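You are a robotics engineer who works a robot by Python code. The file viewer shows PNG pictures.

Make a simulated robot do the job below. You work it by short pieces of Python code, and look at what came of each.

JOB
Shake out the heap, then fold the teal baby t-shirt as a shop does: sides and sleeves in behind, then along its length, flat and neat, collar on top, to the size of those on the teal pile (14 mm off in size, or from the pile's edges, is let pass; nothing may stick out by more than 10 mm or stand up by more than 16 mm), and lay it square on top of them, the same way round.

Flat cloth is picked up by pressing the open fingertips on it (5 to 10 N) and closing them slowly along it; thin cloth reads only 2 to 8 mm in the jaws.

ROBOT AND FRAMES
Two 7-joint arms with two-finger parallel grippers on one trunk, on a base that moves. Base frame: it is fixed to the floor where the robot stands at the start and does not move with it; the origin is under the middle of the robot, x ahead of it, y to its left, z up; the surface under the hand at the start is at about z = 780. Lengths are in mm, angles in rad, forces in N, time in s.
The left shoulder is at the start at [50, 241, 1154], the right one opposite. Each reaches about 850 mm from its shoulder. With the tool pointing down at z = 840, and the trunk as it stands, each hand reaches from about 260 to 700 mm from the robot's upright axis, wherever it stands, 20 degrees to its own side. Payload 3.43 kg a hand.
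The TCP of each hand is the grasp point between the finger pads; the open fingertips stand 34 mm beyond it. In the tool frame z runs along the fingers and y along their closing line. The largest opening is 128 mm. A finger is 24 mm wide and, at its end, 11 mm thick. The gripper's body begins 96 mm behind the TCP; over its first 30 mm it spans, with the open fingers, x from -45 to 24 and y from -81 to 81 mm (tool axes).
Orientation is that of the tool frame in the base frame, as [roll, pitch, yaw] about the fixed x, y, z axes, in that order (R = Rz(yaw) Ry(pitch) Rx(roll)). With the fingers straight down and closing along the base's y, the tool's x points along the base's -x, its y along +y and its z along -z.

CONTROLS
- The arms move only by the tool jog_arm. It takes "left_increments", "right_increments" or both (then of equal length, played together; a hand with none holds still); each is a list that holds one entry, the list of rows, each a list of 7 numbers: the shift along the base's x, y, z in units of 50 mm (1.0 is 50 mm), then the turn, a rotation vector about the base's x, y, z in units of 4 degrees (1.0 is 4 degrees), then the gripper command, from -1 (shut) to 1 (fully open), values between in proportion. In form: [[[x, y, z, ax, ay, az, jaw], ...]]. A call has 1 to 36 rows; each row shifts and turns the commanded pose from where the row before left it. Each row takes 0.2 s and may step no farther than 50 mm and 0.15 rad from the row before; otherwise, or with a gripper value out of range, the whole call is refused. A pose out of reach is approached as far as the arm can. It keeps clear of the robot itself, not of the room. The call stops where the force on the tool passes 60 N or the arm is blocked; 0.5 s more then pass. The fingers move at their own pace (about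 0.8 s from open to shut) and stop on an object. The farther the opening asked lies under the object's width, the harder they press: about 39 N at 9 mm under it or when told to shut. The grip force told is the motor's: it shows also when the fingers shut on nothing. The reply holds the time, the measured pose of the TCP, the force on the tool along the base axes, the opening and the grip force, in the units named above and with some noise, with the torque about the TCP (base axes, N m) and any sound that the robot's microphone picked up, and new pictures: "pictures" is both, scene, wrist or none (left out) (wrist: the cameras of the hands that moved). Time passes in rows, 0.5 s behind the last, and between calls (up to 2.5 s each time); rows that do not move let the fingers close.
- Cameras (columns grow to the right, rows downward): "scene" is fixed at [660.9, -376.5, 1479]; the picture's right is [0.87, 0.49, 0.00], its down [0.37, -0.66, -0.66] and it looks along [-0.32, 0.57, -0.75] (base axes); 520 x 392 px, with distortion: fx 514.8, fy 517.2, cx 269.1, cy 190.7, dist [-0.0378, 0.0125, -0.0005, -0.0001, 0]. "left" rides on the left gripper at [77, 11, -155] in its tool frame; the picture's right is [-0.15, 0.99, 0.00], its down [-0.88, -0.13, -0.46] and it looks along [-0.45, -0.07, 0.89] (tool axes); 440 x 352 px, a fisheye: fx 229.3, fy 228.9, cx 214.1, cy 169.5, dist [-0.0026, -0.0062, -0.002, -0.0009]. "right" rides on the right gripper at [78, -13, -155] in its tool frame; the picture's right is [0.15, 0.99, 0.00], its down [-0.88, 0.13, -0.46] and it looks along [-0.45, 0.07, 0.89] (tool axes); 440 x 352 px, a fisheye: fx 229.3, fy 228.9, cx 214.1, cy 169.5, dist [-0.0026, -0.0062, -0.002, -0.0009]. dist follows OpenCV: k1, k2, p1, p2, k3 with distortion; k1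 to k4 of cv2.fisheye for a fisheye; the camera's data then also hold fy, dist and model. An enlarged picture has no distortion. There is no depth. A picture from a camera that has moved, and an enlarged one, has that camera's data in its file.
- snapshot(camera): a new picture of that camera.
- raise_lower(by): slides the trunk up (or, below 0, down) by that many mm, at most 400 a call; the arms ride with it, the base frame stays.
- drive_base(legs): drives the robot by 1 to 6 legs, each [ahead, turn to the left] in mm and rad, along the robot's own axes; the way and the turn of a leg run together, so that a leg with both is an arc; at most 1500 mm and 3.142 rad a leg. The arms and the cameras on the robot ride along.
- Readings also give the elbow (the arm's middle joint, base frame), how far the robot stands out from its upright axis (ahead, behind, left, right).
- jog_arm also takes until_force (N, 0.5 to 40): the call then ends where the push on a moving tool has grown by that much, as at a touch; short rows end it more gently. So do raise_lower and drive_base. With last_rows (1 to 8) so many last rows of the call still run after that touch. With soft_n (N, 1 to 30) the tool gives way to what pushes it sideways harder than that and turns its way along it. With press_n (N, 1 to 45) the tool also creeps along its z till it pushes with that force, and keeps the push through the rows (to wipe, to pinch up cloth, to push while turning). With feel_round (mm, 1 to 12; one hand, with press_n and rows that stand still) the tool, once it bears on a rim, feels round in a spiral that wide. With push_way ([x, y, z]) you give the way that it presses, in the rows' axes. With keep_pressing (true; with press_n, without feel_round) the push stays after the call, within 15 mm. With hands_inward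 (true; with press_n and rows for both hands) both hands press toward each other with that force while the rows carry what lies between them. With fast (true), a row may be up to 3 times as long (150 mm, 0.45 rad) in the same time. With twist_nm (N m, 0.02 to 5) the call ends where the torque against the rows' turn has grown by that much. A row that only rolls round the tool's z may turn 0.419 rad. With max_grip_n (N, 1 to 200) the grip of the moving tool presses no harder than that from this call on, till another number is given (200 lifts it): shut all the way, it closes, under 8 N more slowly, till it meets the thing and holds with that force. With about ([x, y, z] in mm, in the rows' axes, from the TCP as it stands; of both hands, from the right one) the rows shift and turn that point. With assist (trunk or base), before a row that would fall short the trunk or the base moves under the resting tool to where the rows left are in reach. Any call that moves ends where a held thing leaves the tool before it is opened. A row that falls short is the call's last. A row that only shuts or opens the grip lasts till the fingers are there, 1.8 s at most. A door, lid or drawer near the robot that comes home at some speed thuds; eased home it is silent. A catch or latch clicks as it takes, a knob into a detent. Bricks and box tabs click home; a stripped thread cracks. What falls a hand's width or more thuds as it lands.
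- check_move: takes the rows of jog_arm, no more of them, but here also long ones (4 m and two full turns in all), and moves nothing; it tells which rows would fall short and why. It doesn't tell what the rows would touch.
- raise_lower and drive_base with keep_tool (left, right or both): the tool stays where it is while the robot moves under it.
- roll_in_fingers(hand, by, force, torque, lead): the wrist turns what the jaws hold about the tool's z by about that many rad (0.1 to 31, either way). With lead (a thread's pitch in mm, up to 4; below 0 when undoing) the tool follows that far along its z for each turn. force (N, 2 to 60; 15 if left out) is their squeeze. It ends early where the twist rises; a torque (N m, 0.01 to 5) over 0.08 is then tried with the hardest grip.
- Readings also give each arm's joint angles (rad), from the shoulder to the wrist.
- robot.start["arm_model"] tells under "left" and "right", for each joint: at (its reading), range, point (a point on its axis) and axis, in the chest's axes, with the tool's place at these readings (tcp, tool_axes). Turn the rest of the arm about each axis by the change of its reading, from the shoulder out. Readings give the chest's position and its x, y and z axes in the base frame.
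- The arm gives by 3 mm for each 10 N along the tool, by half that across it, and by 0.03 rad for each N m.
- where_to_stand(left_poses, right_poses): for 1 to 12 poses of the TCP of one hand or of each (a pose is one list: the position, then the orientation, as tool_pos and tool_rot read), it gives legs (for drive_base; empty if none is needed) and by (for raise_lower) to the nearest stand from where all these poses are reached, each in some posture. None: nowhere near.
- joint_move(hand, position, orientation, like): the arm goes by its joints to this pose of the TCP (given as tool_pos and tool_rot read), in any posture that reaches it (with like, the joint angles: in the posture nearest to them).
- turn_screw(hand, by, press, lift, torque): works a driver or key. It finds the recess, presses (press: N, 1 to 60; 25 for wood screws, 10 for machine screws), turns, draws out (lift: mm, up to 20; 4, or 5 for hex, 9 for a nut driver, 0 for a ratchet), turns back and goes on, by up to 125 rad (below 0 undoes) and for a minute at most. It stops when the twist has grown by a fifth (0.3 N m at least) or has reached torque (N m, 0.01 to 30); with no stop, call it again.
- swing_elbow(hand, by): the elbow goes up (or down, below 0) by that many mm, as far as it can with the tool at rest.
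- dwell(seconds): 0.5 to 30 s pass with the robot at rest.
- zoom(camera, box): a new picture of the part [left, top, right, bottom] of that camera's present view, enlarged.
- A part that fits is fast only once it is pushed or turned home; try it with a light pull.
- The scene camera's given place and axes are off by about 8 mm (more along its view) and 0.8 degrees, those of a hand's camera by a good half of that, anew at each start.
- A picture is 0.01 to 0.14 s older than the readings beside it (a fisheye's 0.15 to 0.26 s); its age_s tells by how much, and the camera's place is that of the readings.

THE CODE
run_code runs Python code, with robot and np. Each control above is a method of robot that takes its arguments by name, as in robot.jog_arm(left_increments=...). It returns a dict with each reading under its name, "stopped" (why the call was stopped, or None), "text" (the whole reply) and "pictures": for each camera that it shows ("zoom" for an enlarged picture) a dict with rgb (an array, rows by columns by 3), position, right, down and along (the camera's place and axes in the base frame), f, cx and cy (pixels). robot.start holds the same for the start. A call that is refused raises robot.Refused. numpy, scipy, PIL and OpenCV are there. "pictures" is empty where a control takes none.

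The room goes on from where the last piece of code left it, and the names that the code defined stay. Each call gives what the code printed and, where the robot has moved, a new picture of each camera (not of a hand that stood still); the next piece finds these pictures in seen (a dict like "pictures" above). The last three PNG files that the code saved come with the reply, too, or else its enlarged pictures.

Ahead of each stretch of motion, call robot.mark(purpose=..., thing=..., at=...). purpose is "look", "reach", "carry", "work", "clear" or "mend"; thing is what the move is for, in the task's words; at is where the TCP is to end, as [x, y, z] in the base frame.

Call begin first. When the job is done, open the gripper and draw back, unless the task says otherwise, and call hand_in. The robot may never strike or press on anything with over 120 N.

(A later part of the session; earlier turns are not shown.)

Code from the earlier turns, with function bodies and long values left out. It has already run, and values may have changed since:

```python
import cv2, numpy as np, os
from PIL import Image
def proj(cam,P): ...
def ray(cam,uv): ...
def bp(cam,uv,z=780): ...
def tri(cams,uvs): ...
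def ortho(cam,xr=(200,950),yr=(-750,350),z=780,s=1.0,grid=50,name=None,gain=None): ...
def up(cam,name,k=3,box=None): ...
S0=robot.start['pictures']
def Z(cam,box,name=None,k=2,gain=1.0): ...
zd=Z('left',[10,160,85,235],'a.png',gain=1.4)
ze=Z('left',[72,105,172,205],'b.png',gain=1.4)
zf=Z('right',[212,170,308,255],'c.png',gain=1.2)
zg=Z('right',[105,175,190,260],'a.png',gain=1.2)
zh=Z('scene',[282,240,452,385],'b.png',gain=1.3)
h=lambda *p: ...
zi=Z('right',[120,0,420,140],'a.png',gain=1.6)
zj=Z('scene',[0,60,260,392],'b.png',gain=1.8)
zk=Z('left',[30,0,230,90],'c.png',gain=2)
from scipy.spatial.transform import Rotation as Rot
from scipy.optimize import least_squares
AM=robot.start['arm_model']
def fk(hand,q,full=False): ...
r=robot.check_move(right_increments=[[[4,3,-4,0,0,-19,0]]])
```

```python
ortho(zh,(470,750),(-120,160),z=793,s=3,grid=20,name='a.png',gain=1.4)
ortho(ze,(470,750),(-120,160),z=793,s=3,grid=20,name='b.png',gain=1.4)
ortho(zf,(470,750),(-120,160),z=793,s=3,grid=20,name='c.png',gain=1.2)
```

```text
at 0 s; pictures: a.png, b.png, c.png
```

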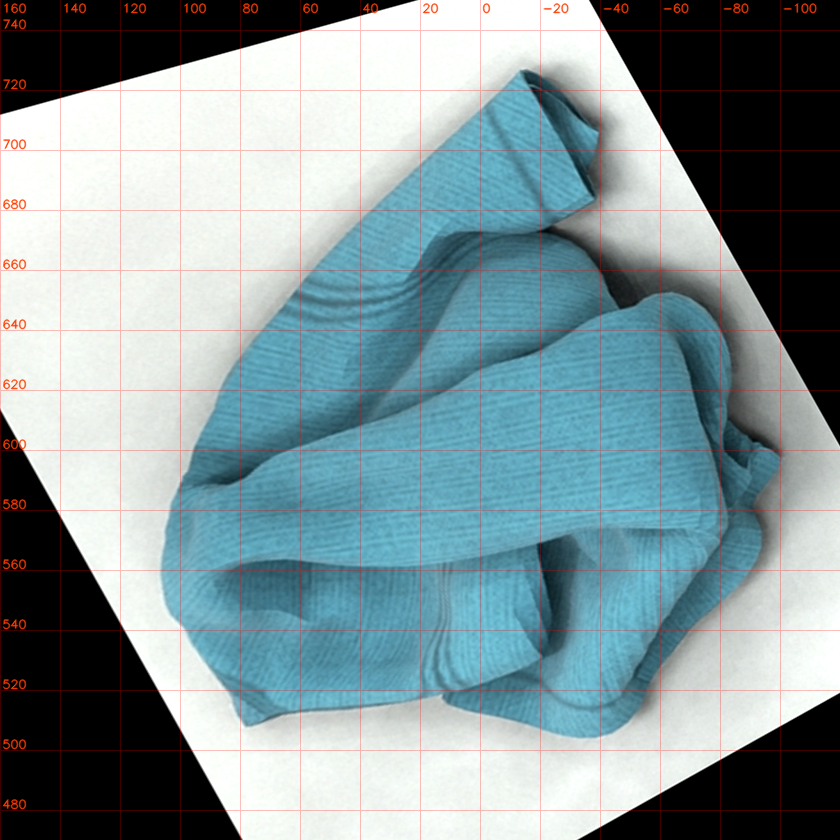

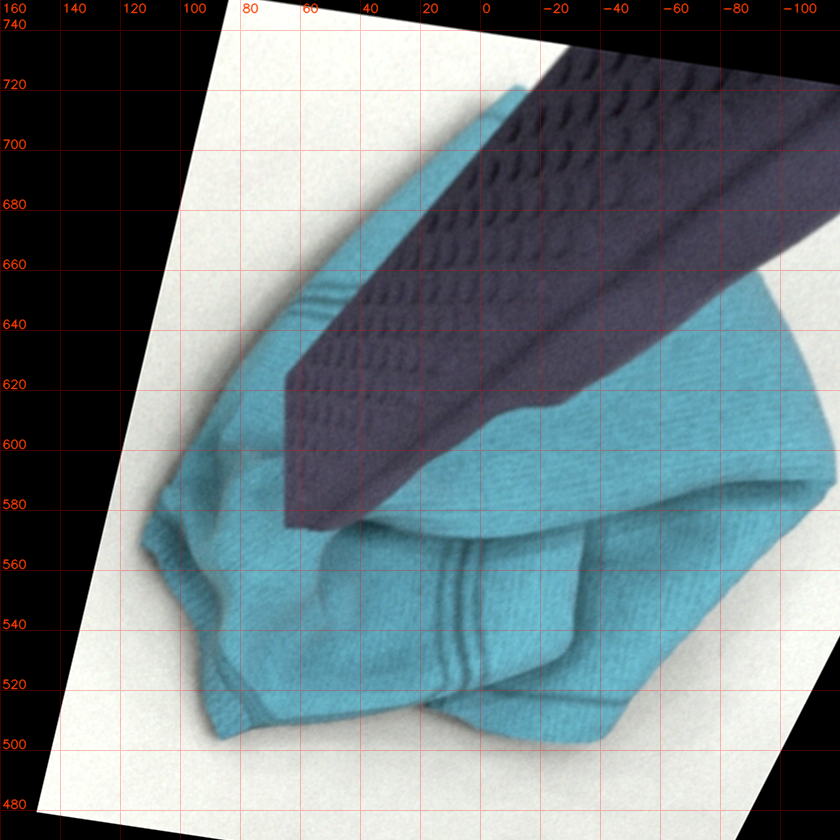

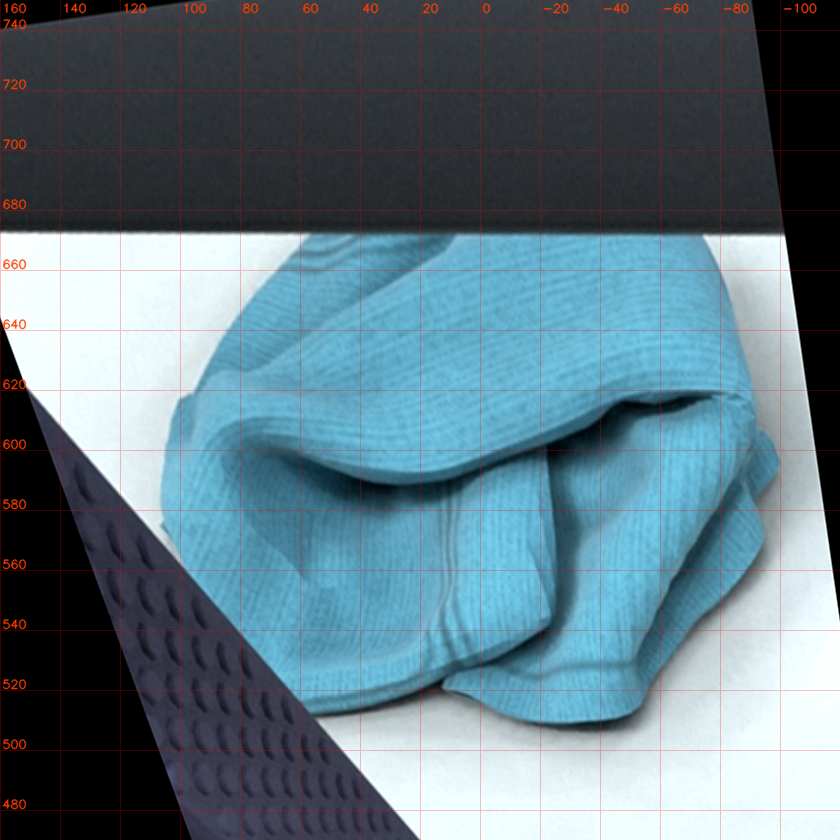

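```python
R0=np.diag([-1.,1,-1])
def ori(yaw,lean=0,az=0,lean2=0,az2=0):
    R=Rot.from_euler('z',yaw,degrees=True).as_matrix()@R0
    for l,a in((lean,az),(lean2,az2)):
        a=np.radians(a); R=Rot.from_rotvec(np.radians(l)*np.array([-np.sin(a),np.cos(a),0])).as_matrix()@R
    return R
ST=dict(robot.start); JAW={'left':128.,'right':128.}
def upd(r,show=True):
    global ST
    for k,v in r.items():
        if k not in('pictures','text'): ST[k]=v
    if show:
        print('t',r.get('t'),'stopped:',r.get('stopped'))
        for hd in('left','right'):
            if hd+'_tool_pos' in r:
                print(' ',hd,np.round(r[hd+'_tool_pos'],1),np.round(np.degrees(r[hd+'_tool_rot']),1),'F',r.get(hd+'_wrist_force'),'w',r.get(hd+'_gripper_width'),'g',r.get(hd+'_grip_force'),'q',r.get(hd+'_joint angles'))
    return r
def pose(hd): return np.array(ST[hd+'_tool_pos'],float),Rot.from_euler('xyz',ST[hd+'_tool_rot']).as_matrix()
CAL=[]  # pictures kept for calibration
CAL.append(dict(cam='left',z=zd,pose=pose('left'))); CAL.append(dict(cam='right',z=zg,pose=pose('right')))
robot.mark(purpose='reach',thing='teal baby t-shirt heap',at=[617,265,1061])
r=upd(robot.drive_base(legs=[[105,0.08]])); print(r['text'])
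```

```text
t 1.5 stopped: None
  left [ 597.9  262.6 1060.6] [ 180.    -0.1 -175.6] F [0.2, -0.9, 0.7] w 128.0 g 0.0 q [1.871, 0.665, -1.571, 1.443, -1.356, 1.784, -2.339]
  right [ 458.3 -112.3 1053.4] [ 179.9    0.  -175.6] F [-0.3, 0.3, -0.4] w 128.0 g 0.1 q [1.545, 0.635, -1.051, 2.101, -1.319, 2.009, -1.627]
t: 1.5
left_tool_pos: [597.9, 262.6, 1060.6]
left_tool_rot: [3.142, -0.002, -3.065]
left_wrist_force: [0.2, -0.9, 0.7]
left_moment: [0.19, 0.02, 0.04]
left_gripper_width: 128.0
left_grip_force: 0.0
left_joint angles: [1.871, 0.665, -1.571, 1.443, -1.356, 1.784, -2.339]
left_elbow: [366.0, 442.0, 1229.0]
right_tool_pos: [458.3, -112.3, 1053.4]
right_tool_rot: [3.14, 0.0, -3.065]
right_wrist_force: [-0.3, 0.3, -0.4]
right_moment: [-0.21, -0.19, 0.07]
right_gripper_width: 128.0
right_grip_force: 0.1
right_joint angles: [1.545, 0.635, -1.051, 2.101, -1.319, 2.009, -1.627]
right_elbow: [445.0, -382.0, 1157.0]
trunk travel left (down, up): [-325.0, 76.0]
robot x, y, heading: [100.0, 1.6, 0.08]
stands out: [560.0, 280.0, 480.0, 480.0]
chest position: [104.3, 3.9, 1153.7]
chest axes: [[0.997, 0.0768, -0.0003], [-0.0768, 0.997, 0.0], [0.0003, 0.0, 1.0]]
at 1 s; pictures: scene, right, left
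```

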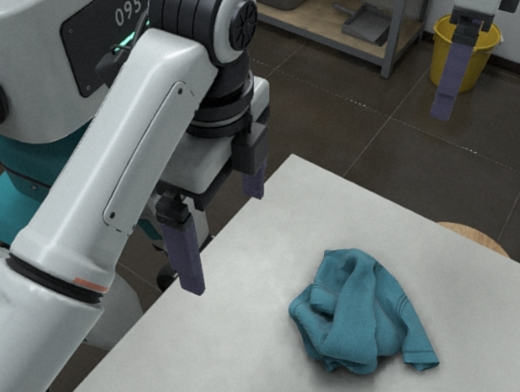

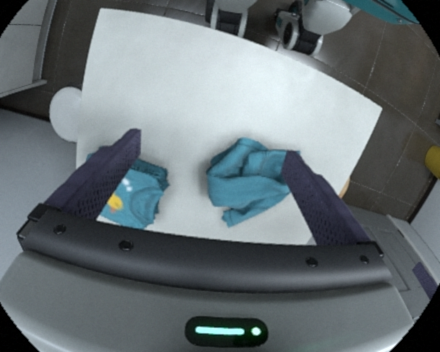

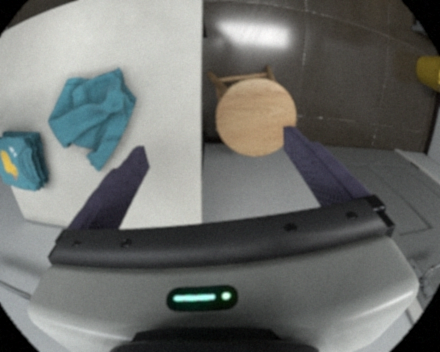

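```python
S1=dict(seen)
z1l=Z('left',[42,62,150,172],'a.png',gain=1.4)
z1p=Z('left',[0,122,75,197],'b.png',gain=1.4)
z1r=Z('right',[85,145,175,235],'c.png',gain=1.2)
z1h=Z('right',[200,130,305,235])
P1={hd:pose(hd) for hd in('left','right')}
```

```text
at 1 s; pictures: a.png, b.png, c.png
```

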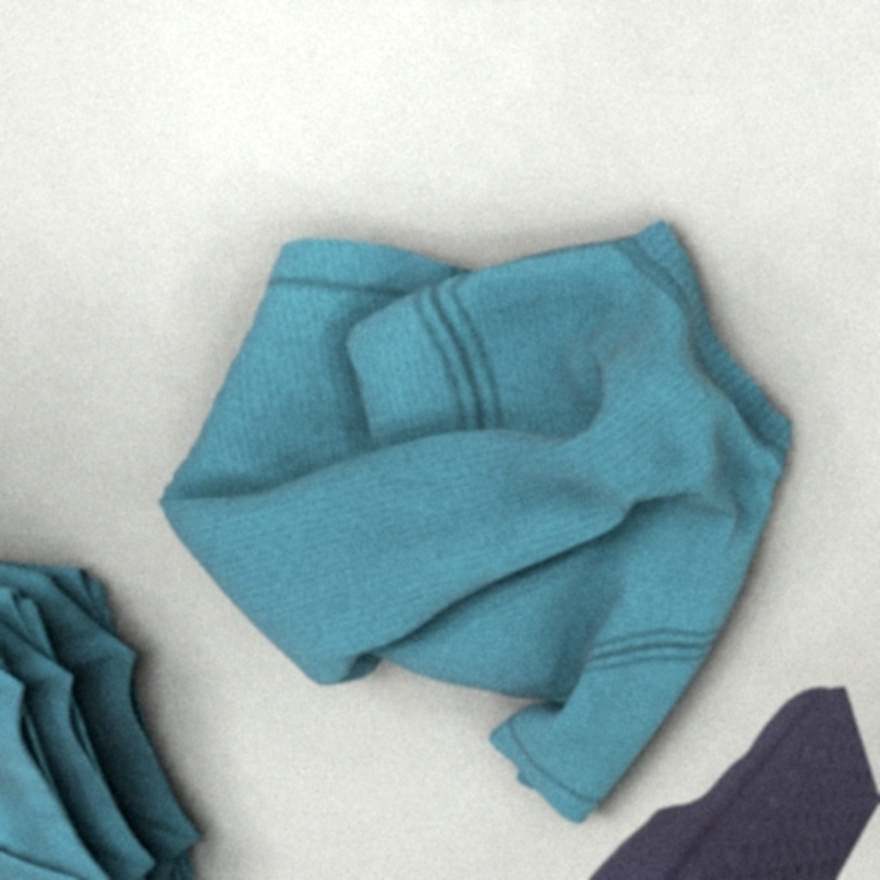

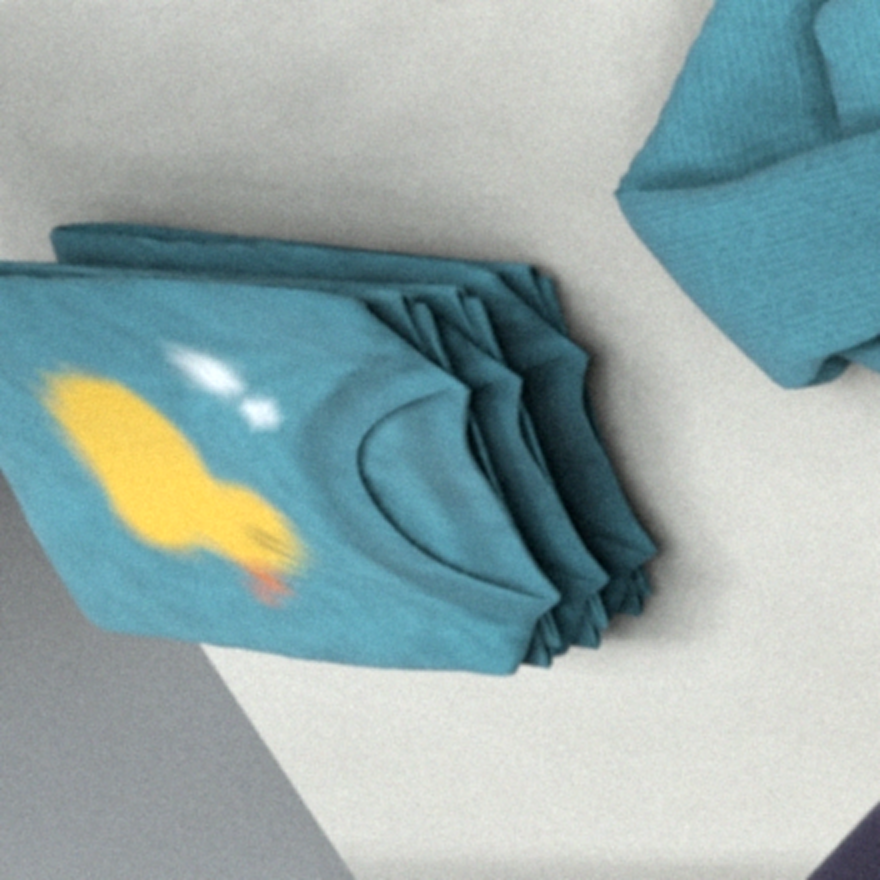

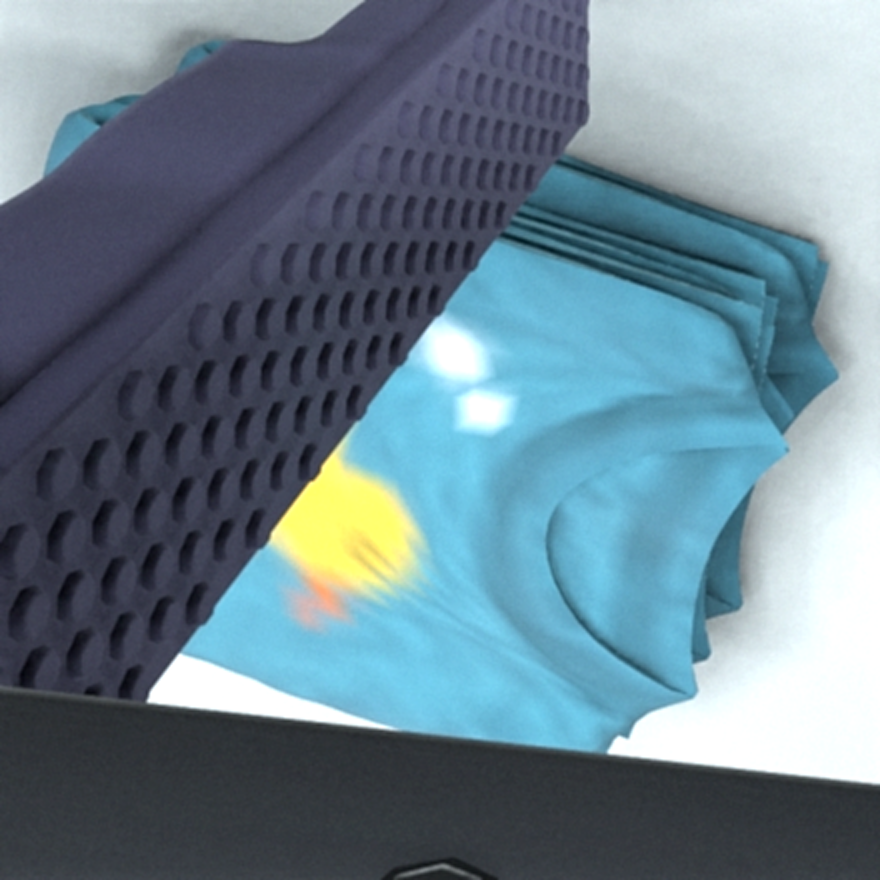

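```python
# observations: (camera name, picture dict, tool pose, {feature: pixel})
OBS=[]
def addobs(cn,z,ps,d): OBS.append((cn,{k:v for k,v in z.items() if k!='rgb'},ps,d))
P0={hd:(np.array(robot.start[hd+'_tool_pos']),Rot.from_euler('xyz',robot.start[hd+'_tool_rot']).as_matrix()) for hd in('left','right')}
addobs('left',zd,P0['left'],dict(pFN=h(158,288),pFF=h(340,585),pCN=h(678,352),pCF=h(752,527),pSN=h(580,281),bCN=h(767,297),bH=h(715,220)))
addobs('right',zg,P0['right'],dict(pSN=h(735,490),bCN=h(843,497),bH=h(813,378)))
addobs('left',z1p,P1['left'],dict(pFF=h(97,628),pCN=h(469,389),pCF=h(559,599),pSN=h(358,298),bCN=h(589,354),bH=h(532,265),pSF=h(515,673)))
addobs('right',z1r,P1['right'],dict(pCN=h(788,450),pCF=h(696,695),pSN=h(720,316),bCN=h(838,377),bH=h(818,243)))
addobs('scene',zh,None,dict(hA=h(289,53),hCuff=h(911,660),hCuff2=h(718,662),hTop=h(278,590)))
addobs('left',ze,P0['left'],dict(hA=h(675,132),hCuff=h(578,841),hB=h(833,348)))
addobs('left',z1l,P1['left'],dict(hA=h(664,221),hCuff=h(583,823),hCuff2=h(489,739),hB=h(791,422)))
addobs('left',zi and S0['left'],P0['left'],dict(tNL=(222,19)))
addobs('right',zi,P0['right'],dict(tNL=h(468,654)))
ztc=Z('scene',[262,133,322,178],'a.png')
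ztr=Z('right',[350,80,410,140],'b.png')
Image.fromarray(cv2.resize(z1h['rgb'],None,fx=2,fy=2,interpolation=cv2.INTER_CUBIC)).save('c.png')
```

```text
at 1 s; pictures: a.png, b.png, c.png
```

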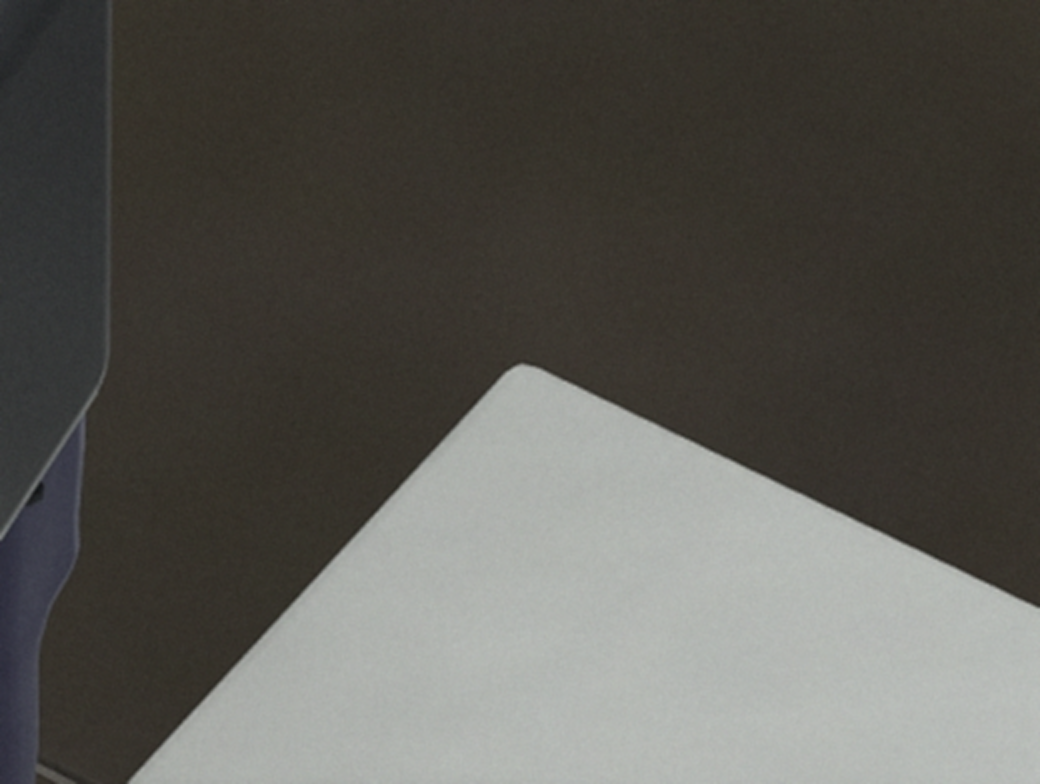

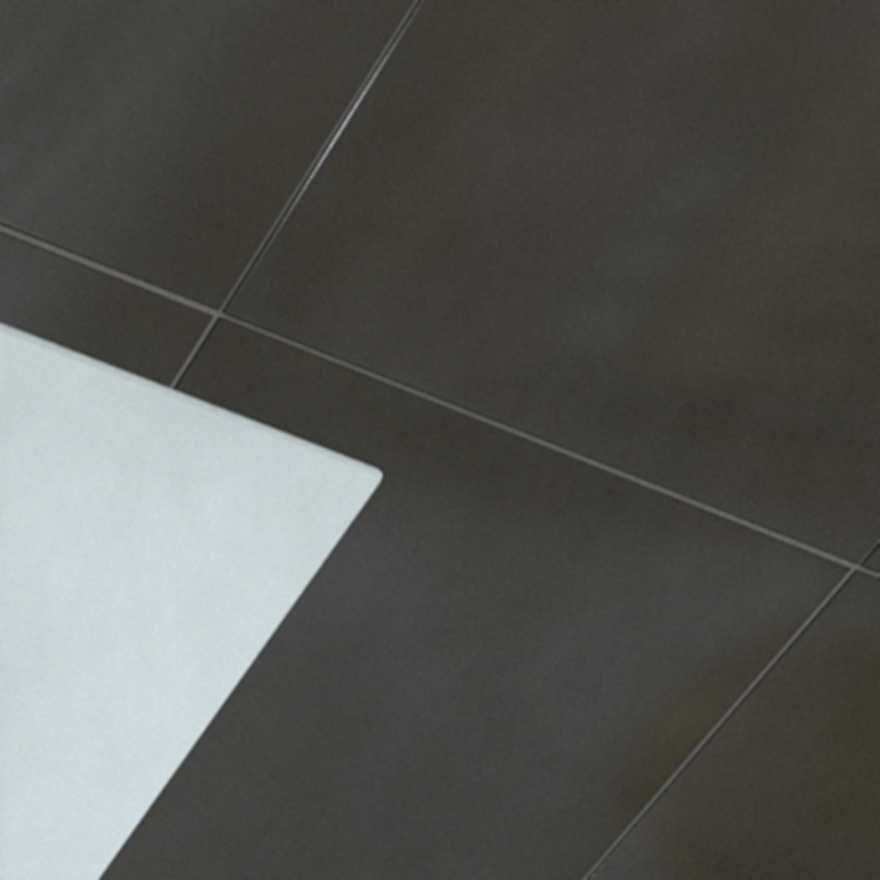

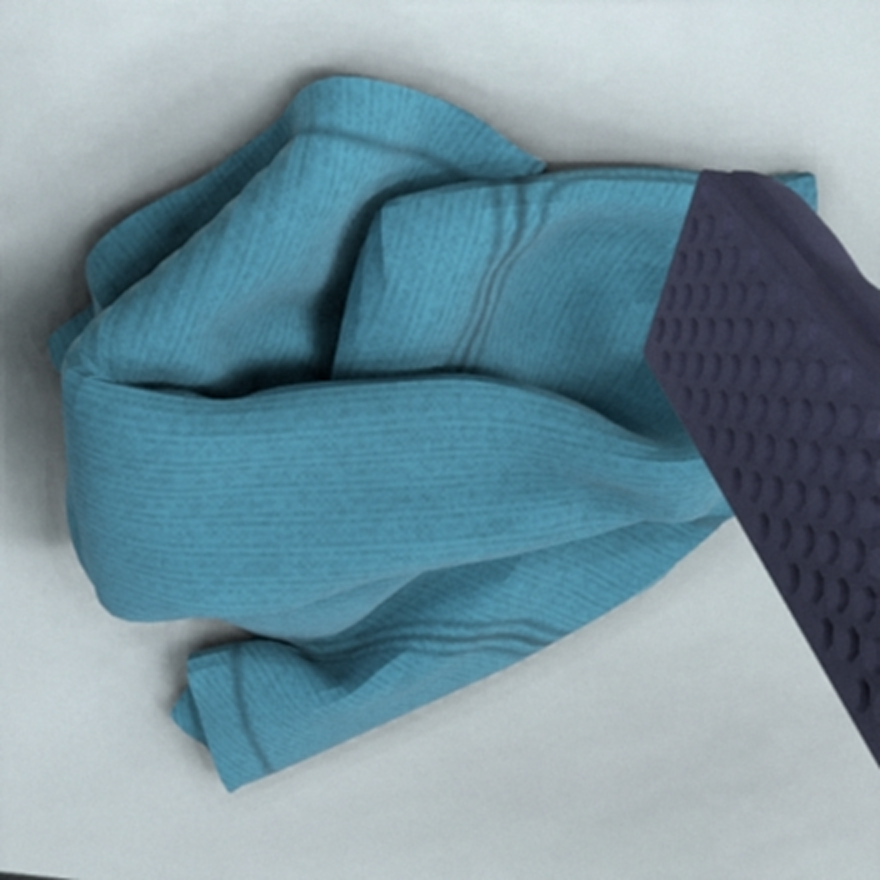

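```python
addobs('scene',ztc,None,dict(tNL=h(521,360)))
addobs('right',ztr,P1['right'],dict(tNL=h(386,472)))
addobs('right',z1h,P1['right'],dict(hA=h(816,174),hCuff=h(231,793),hCuff2=h(187,660),hHem=h(547,165),hLow=h(47,342),hCuff3=h(169,713),hF=h(384,206)))
addobs('scene',zh,None,dict(hHem=h(222,233),hLow=h(309,710),hCuff3=h(803,710),hF=h(213,345)))
addobs('right',zf,P0['right'],dict(hHem=h(509,260),hLow=h(44,432),hF=h(356,306)))
COR={k:np.zeros(6) for k in('scene','left','right')}
def fix(cn,z,ps=None,c=None):
    c=COR[cn] if c is None else c
    z=dict(z)
    A=np.array([z['right'],z['down'],z['along']]).T   # camera axes -> base
    A2=A@Rot.from_rotvec(c[3:]).as_matrix()
    z['position']=np.asarray(z['position'])+A@c[:3]; z['right'],z['down'],z['along']=A2.T
    return z
FEAT={}
def ba(fixz={},show=True):
    names=sorted({k for o in OBS for k in o[3]})
    names=[n for n in names if sum(n in o[3] for o in OBS)>=2]
    X0=[tri([o[1] for o in OBS if n in o[3]],[o[3][n] for o in OBS if n in o[3]])[0] for n in names]
    cs=['scene','left','right']
    def res(x):
        C={k:x[6*i:6*i+6]*np.array([1,1,1,1e-3,1e-3,1e-3]) for i,k in enumerate(cs)}; X=x[18:].reshape(-1,3); out=[]
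        for cn,z,ps,d in OBS:
            zz=fix(cn,z,c=C[cn])
            for n,uv in d.items():
                if n in names:
                    v=X[names.index(n)]-zz['position']; dd=ray(zz,uv)[0]; out+=list((v-dd*(v@dd))/0.8)
        for i,k in enumerate(cs):
            s=(np.array([5,5,8,8,8,8.]) if k=='scene' else np.array([3,3,4,5,5,5.])); out+=list(x[6*i:6*i+6]/s)
        for n,zv in fixz.items(): out.append((X[names.index(n)][2]-zv[0])/zv[1])
        return np.array(out)
    s=least_squares(res,np.r_[np.zeros(18),np.ravel(X0)],loss='soft_l1')
    for i,k in enumerate(cs): COR[k]=s.x[6*i:6*i+6]*np.array([1,1,1,1e-3,1e-3,1e-3])
    for n,p in zip(names,s.x[18:].reshape(-1,3)): FEAT[n]=p
    if show:
        print(s.x[:18].reshape(3,6),'rms',np.sqrt(np.mean(s.fun**2))); 
        for n in names: print(n,FEAT[n])
ba({'tNL':(779,3)})
ortho(fix('left',z1l),(470,750),(-120,160),z=790,s=3,grid=20,name='a.png',gain=1.4)
```

```text
[[-0.5  0.7 -8.4  0.2 -1.5 -1.1]
 [ 2.   2.1 -7.9 -0.7 -0.8 -4.1]
 [ 0.4 -3.2  2.1  5.2  0.9  1.8]] rms 0.39107323536139604
bCN [ 641.5 -167.4  791. ]
bH [ 609.1 -179.   782.7]
hA [505.8  82.3 783.7]
hB [573.9 108.9 779.8]
hCuff [728.7 -14.8 790.9]
hCuff2 [685.7 -39.6 790.7]
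hCuff3 [709.  -38.6 785.3]
hF [532.6 -26.1 797.2]
hHem [517.   12.7 788.7]
hLow [597.8 -99.  779.9]
pCF [ 722.8 -187.7  828.9]
pCN [ 639.3 -173.   831.8]
pFF [ 717.  -348.   842.6]
pSN [ 606.1 -192.8  831.5]
tNL [352.6 257.8 777.9]
at 1 s; pictures: a.png
```

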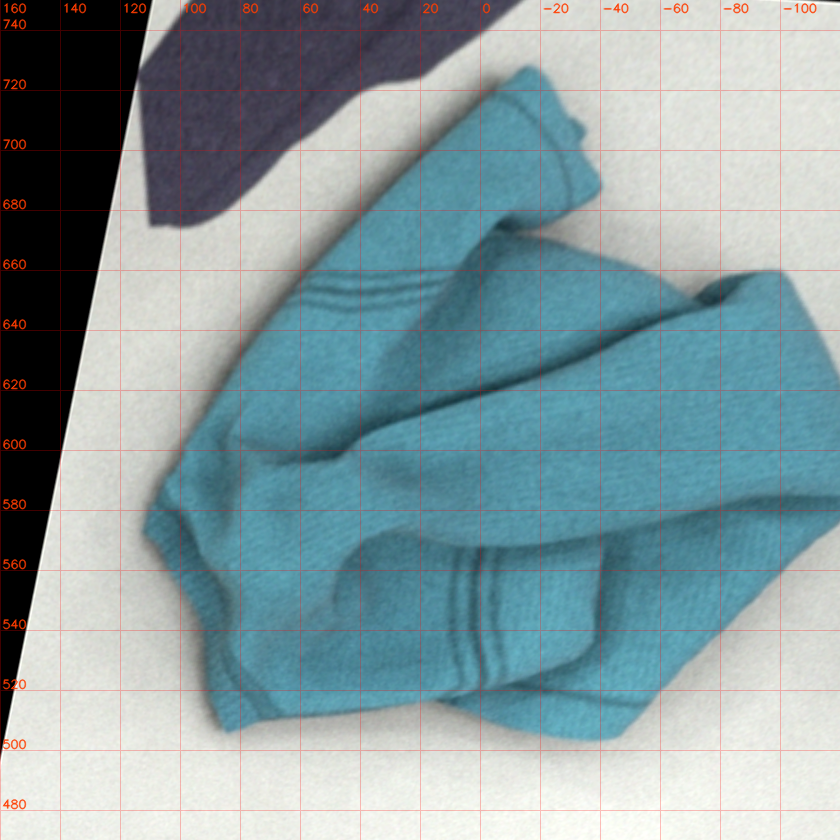

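```python
from scipy.interpolate import PchipInterpolator, CubicSpline
def track(hd,wps,start=None):
    """wps: list of (row index, pos, R, opening); returns the poses of every row"""
    p0,Rs=start if start else pose(hd)
    ks=[0]+[w[0] for w in wps]; P=[p0]; RR=[Rs]; J=[JAW[hd]]
    for w in wps:
        P.append(P[-1] if w[1] is None else np.array(w[1],float)); RR.append(RR[-1] if w[2] is None else w[2]); J.append(J[-1] if w[3] is None else w[3])
    t=np.arange(ks[-1]+1)
    kk=[-1]+ks+[ks[-1]+1]
    f=lambda V: PchipInterpolator(kk,np.array([V[0]]+list(V)+[V[-1]]),axis=0)(t)
    PP=f(P); JJ=np.interp(t,ks,J)
    Q=[Rot.from_matrix(RR[0]).as_quat()]
    for R in RR[1:]:
        q=Rot.from_matrix(R).as_quat(); Q.append(q if q@Q[-1]>=0 else -q)
    RQ=Rot.from_quat(f(Q))
    return PP,RQ,JJ
def rows(tr):
    PP,RQ,JJ=tr; out=[]
    for i in range(1,len(PP)):
        d=(PP[i]-PP[i-1])/50; a=np.degrees((RQ[i]*RQ[i-1].inv()).as_rotvec())/4
        out.append([float(x) for x in d]+[float(x) for x in a]+[float(np.clip(JJ[i]/64-1,-1,1))])
    return out
def build(L,R):
    kw={}; n=max(w[-1][0] for w in (L,R) if w)
    for hd,w in(('left',L),('right',R)):
        if w:
            rw=rows(track(hd,w))
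            while len(rw)<n: rw.append([0,0,0,0,0,0,rw[-1][6]])
            kw[hd+'_increments']=[rw]
    return kw
def chk(L=None,R=None):
    kw=build(L,R)
    for k,v in kw.items():
        a=np.array(v[0]); print(k,len(a),'max step',round(np.linalg.norm(a[:,:3],axis=1).max()*50,1),'max turn',round(np.radians(np.linalg.norm(a[:,3:6],axis=1).max()*4),3))
    t=robot.check_move(**kw)['text']; print(t); return t.startswith('every row is in reach')
def go(L=None,R=None,show=True,**opt):
    kw=build(L,R); r=robot.jog_arm(**kw,**opt)
    for hd in('left','right'):
        if hd+'_increments' in kw: JAW[hd]=(kw[hd+'_increments'][0][-1][6]+1)*64
    return upd(r,show)
L=[(6,[628,95,930],ori(-28),45),(10,[630,62,838],ori(-35),36)]
if chk(L):
    robot.mark(purpose='reach',thing='far shoulder of the teal baby t-shirt',at=[630,62,814])
    r=go(L)
```

```text
left_increments 10 max step 48.4 max turn 0.131
every row is in reach
t 3.8 stopped: None
  left [629.3  61.7 838. ] [179.8   0.2 144.9] F [0.5, 0.3, 1.5] w 36.1 g 0.0 q [1.477, 0.131, -1.693, 1.157, -1.607, 1.408, -2.794]
  right [ 458.6 -112.3 1053.6] [ 179.9    0.1 -175.6] F [-0.1, 0.7, -0.1] w 128.0 g 0.0 q [1.545, 0.635, -1.051, 2.101, -1.319, 2.009, -1.627]
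at 4 s; pictures: scene, left
```

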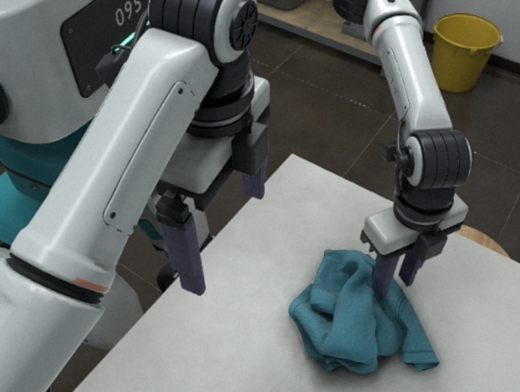

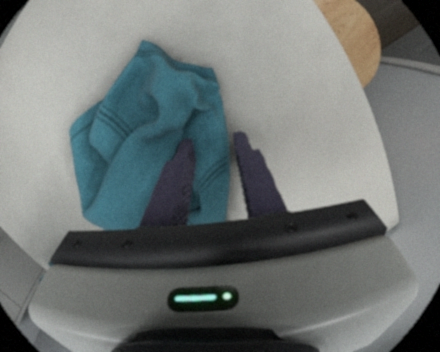

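```python
g=36/64-1
r=upd(robot.jog_arm(left_increments=[[[0,0,-0.2,0,0,0,g],[0,0,-0.12,0,0,0,g]]+[[0,0,0,0,0,0,g]]*3],press_n=7,keep_pressing=True))
print(r['text'][:400])
za=Z('left',[150,90,290,230],'a.png',gain=1.5); zb=Z('scene',[330,240,440,330],'b.png',gain=1.4)
```

```text
t 5.2 stopped: None
  left [630.2  62.4 818.5] [179.8   0.3 145. ] F [2.0, -0.1, 0.5] w 36.1 g 0.0 q [1.445, 0.122, -1.707, 1.133, -1.625, 1.377, -2.805]
  right [ 458.6 -112.3 1053.6] [ 179.9    0.1 -175.6] F [0.0, 0.8, -0.1] w 128.0 g 0.0 q [1.545, 0.637, -1.051, 2.101, -1.319, 2.009, -1.627]
t: 5.2
left_tool_pos: [630.2, 62.4, 818.5]
left_tool_rot: [3.138, 0.005, 2.531]
left_wrist_force: [2.0, -0.1, 0.5]
left_mean force: [1.46, 0.01, -0.62]
left_still pressing with: 7
left_moment: [-0.01, 0.23, -0.23]
left_gripper_width: 36.1
left_grip_force: 0.0
left_joint angles: [1.445, 0.122, -1.707, 1.133, -1.625, 1.377, -2.805]
left_elbow: [441.0, 290.0, 1112.0]
right_tool_pos: [458.6, -112.3, 1
at 5 s; pictures: scene, left, a.png, b.png
```

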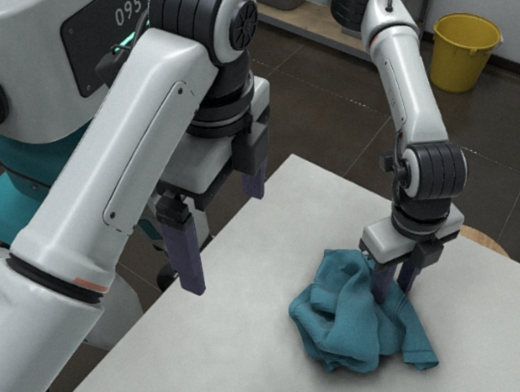

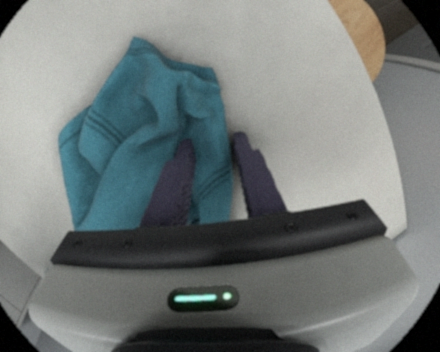

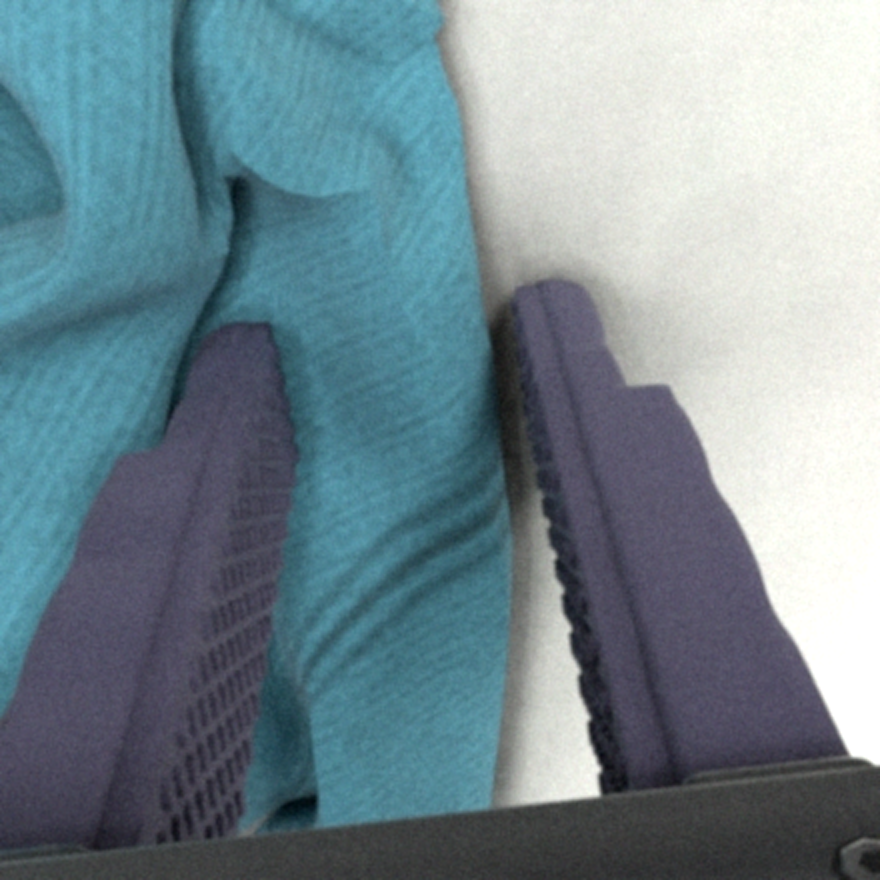

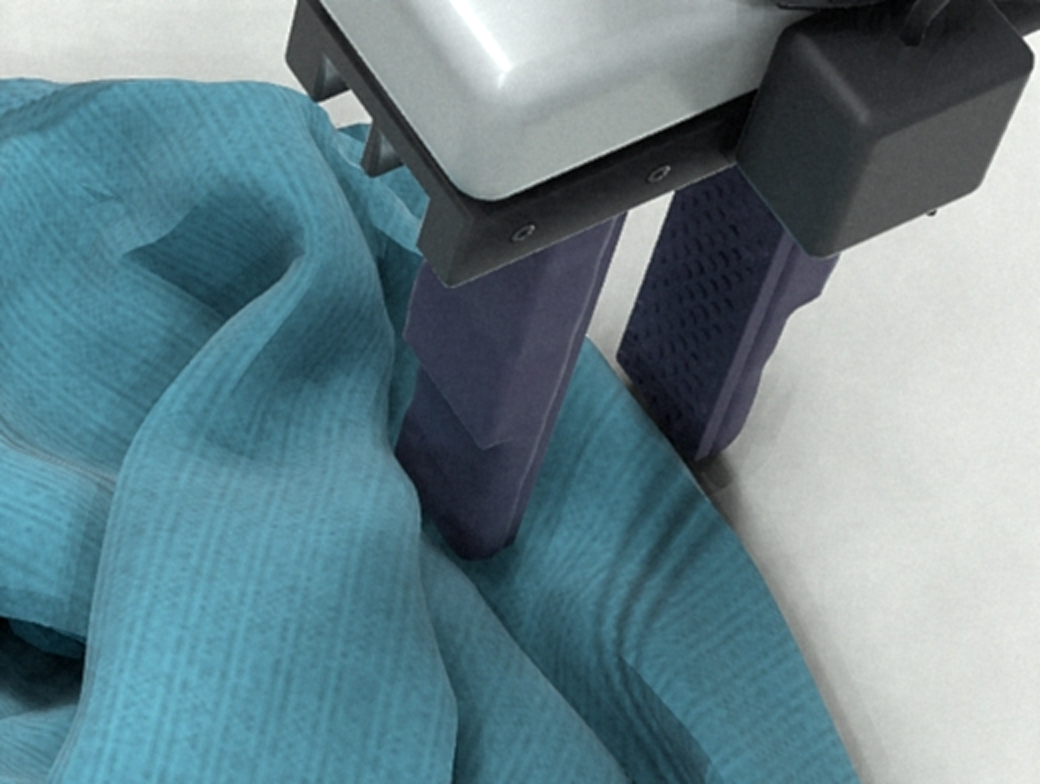

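```python
ws=[36]*5+[31,26,21,16,11,6,0,0,0]
r=upd(robot.jog_arm(left_increments=[[[0,0,0,0,0,0,w/64-1] for w in ws]],press_n=7)); JAW['left']=0
print(r['text'][:300])
za=Z('left',[150,90,290,230],'a.png',gain=1.5); zb=Z('scene',[330,240,440,330],'b.png',gain=1.4)
```

```text
t 10.2 stopped: None
  left [629.9  60.3 817.6] [-179.8    0.3  145. ] F [2.5, -0.8, 6.2] w 3.7 g 37.9 q [1.44, 0.117, -1.705, 1.122, -1.621, 1.375, -2.81]
  right [ 458.1 -112.4 1053.8] [ 179.9    0.1 -175.6] F [0.3, 1.6, -0.9] w 128.0 g 0.1 q [1.545, 0.637, -1.051, 2.101, -1.319, 2.009, -1.627]
t: 10.2
left_tool_pos: [629.9, 60.3, 817.6]
left_tool_rot: [-3.138, 0.005, 2.531]
left_wrist_force: [2.5, -0.8, 6.2]
left_mean force: [1.71, 0.02, 6.81]
left_moment: [-0.15, 0.24, -0.13]
left_gripper_width: 3.7
left_grip_force: 37.9
left_joint angles: [1.44, 0.117, -1.705, 1.122, -1.621, 1.375, -2.8
at 10 s; pictures: scene, left, a.png, b.png
```

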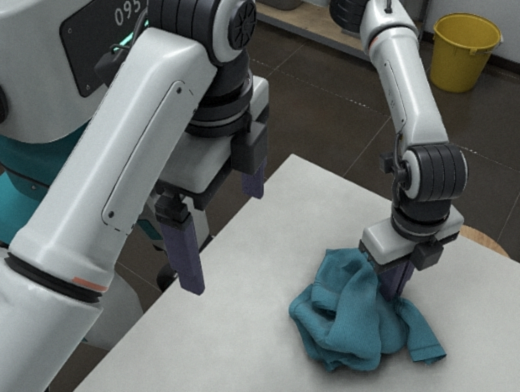

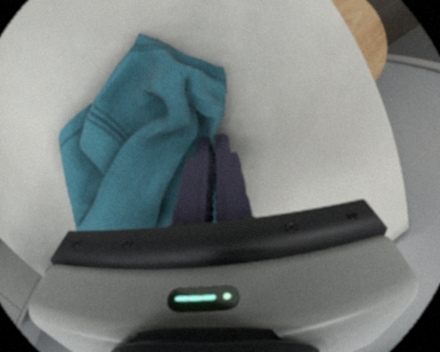

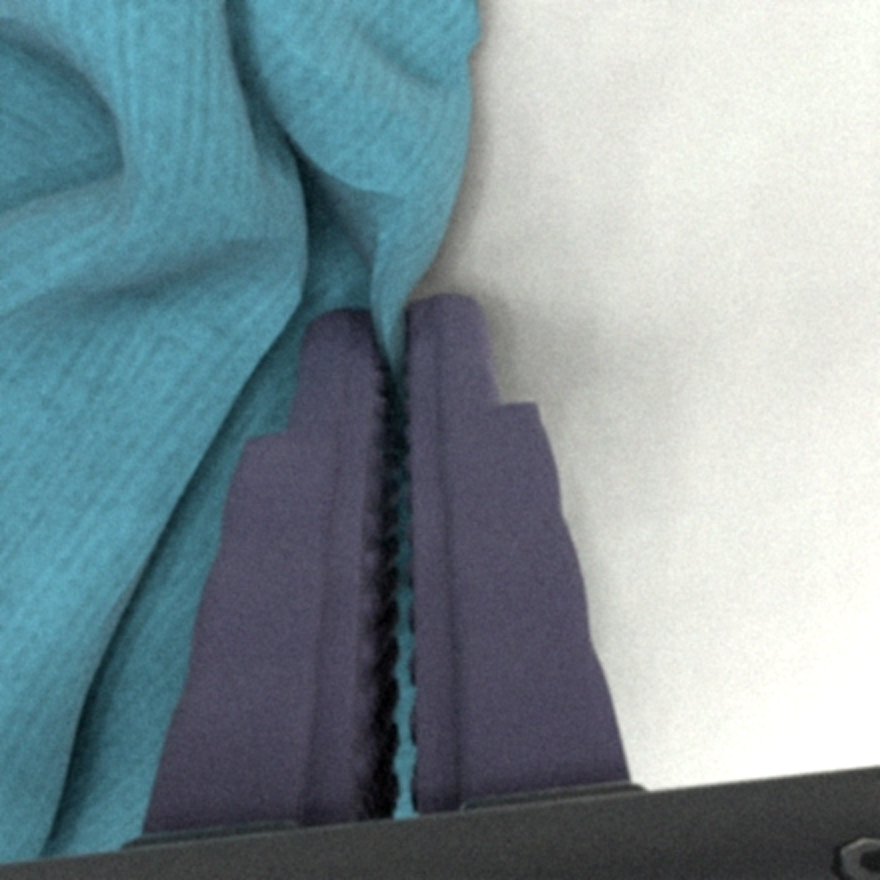

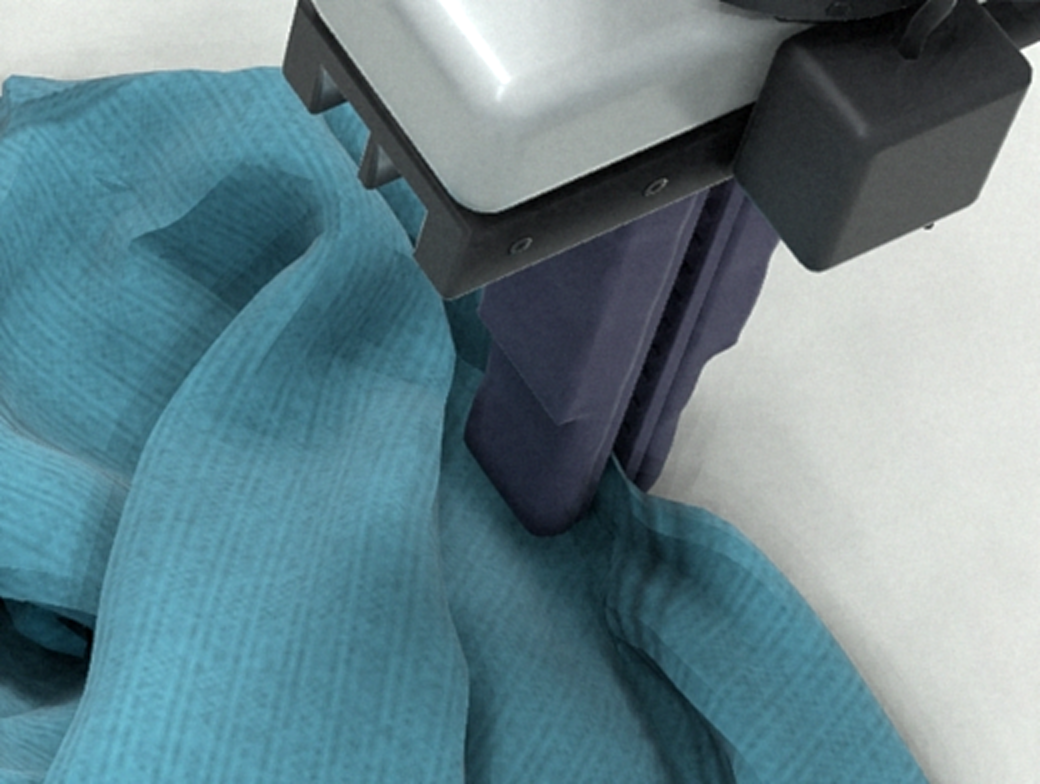

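```python
L=[(3,[628,75,855],ori(-22,4,60),0),(8,[605,150,885],ori(12,15,60),0),(14,[562,195,880],ori(50,24,60),0)]
R=[(7,[495,-50,985],ori(-38),75),(14,[520,22,880],ori(-80),38)]
if chk(L,R):
    robot.mark(purpose='reach',thing='near shoulder of the teal baby t-shirt',at=[520,22,817])
    r=go(L,R)
```

```text
left_increments 14 max step 20.0 max turn 0.148
right_increments 14 max step 24.7 max turn 0.141
every row is in reach
t 13.5 stopped: None
  left [561.9 196.1 876. ] [-175.8  -24.1 -131. ] F [-2.3, -0.3, 0.6] w 3.7 g 37.2 q [1.421, 0.707, -1.541, 1.461, -1.251, 1.44, -1.637]
  right [520.7  21.8 879.9] [-179.9   -0.1  100. ] F [1.6, 0.1, -1.9] w 37.6 g 0.1 q [1.496, 0.281, -1.602, 1.7, -1.648, 1.527, -0.246]
at 14 s; pictures: scene, right, left
```

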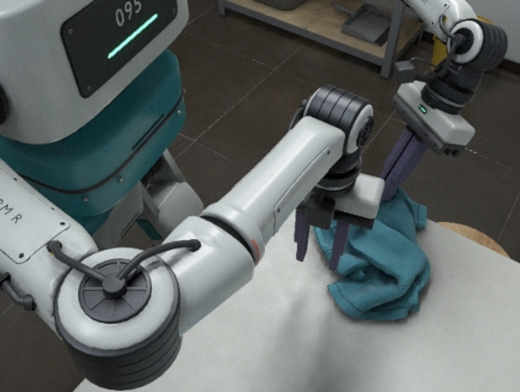

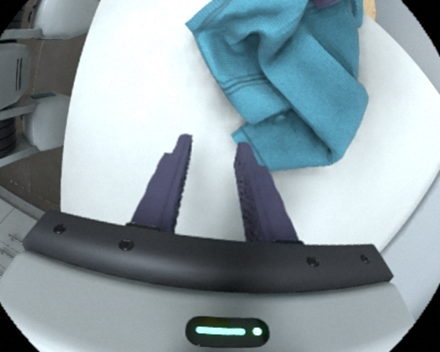

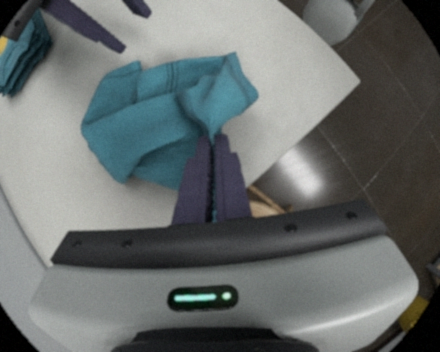

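```python
def ZF(cam,box,name=None,gain=1.3,k=2): return fix(cam,Z(cam,box,name,k,gain))
za=ZF('right',[175,0,375,185],'a.png',1.1); zb=ZF('left',[75,30,270,200],'b.png',1.5)
o1=ortho(za,(440,740),(-20,280),z=793,s=2,grid=20); o2=ortho(zb,(440,740),(-20,280),z=793,s=2,grid=20,gain=1.5)
Image.fromarray(np.hstack([o1,o2])).save('c.png')
```

```text
at 16 s; pictures: a.png, b.png, c.png
```

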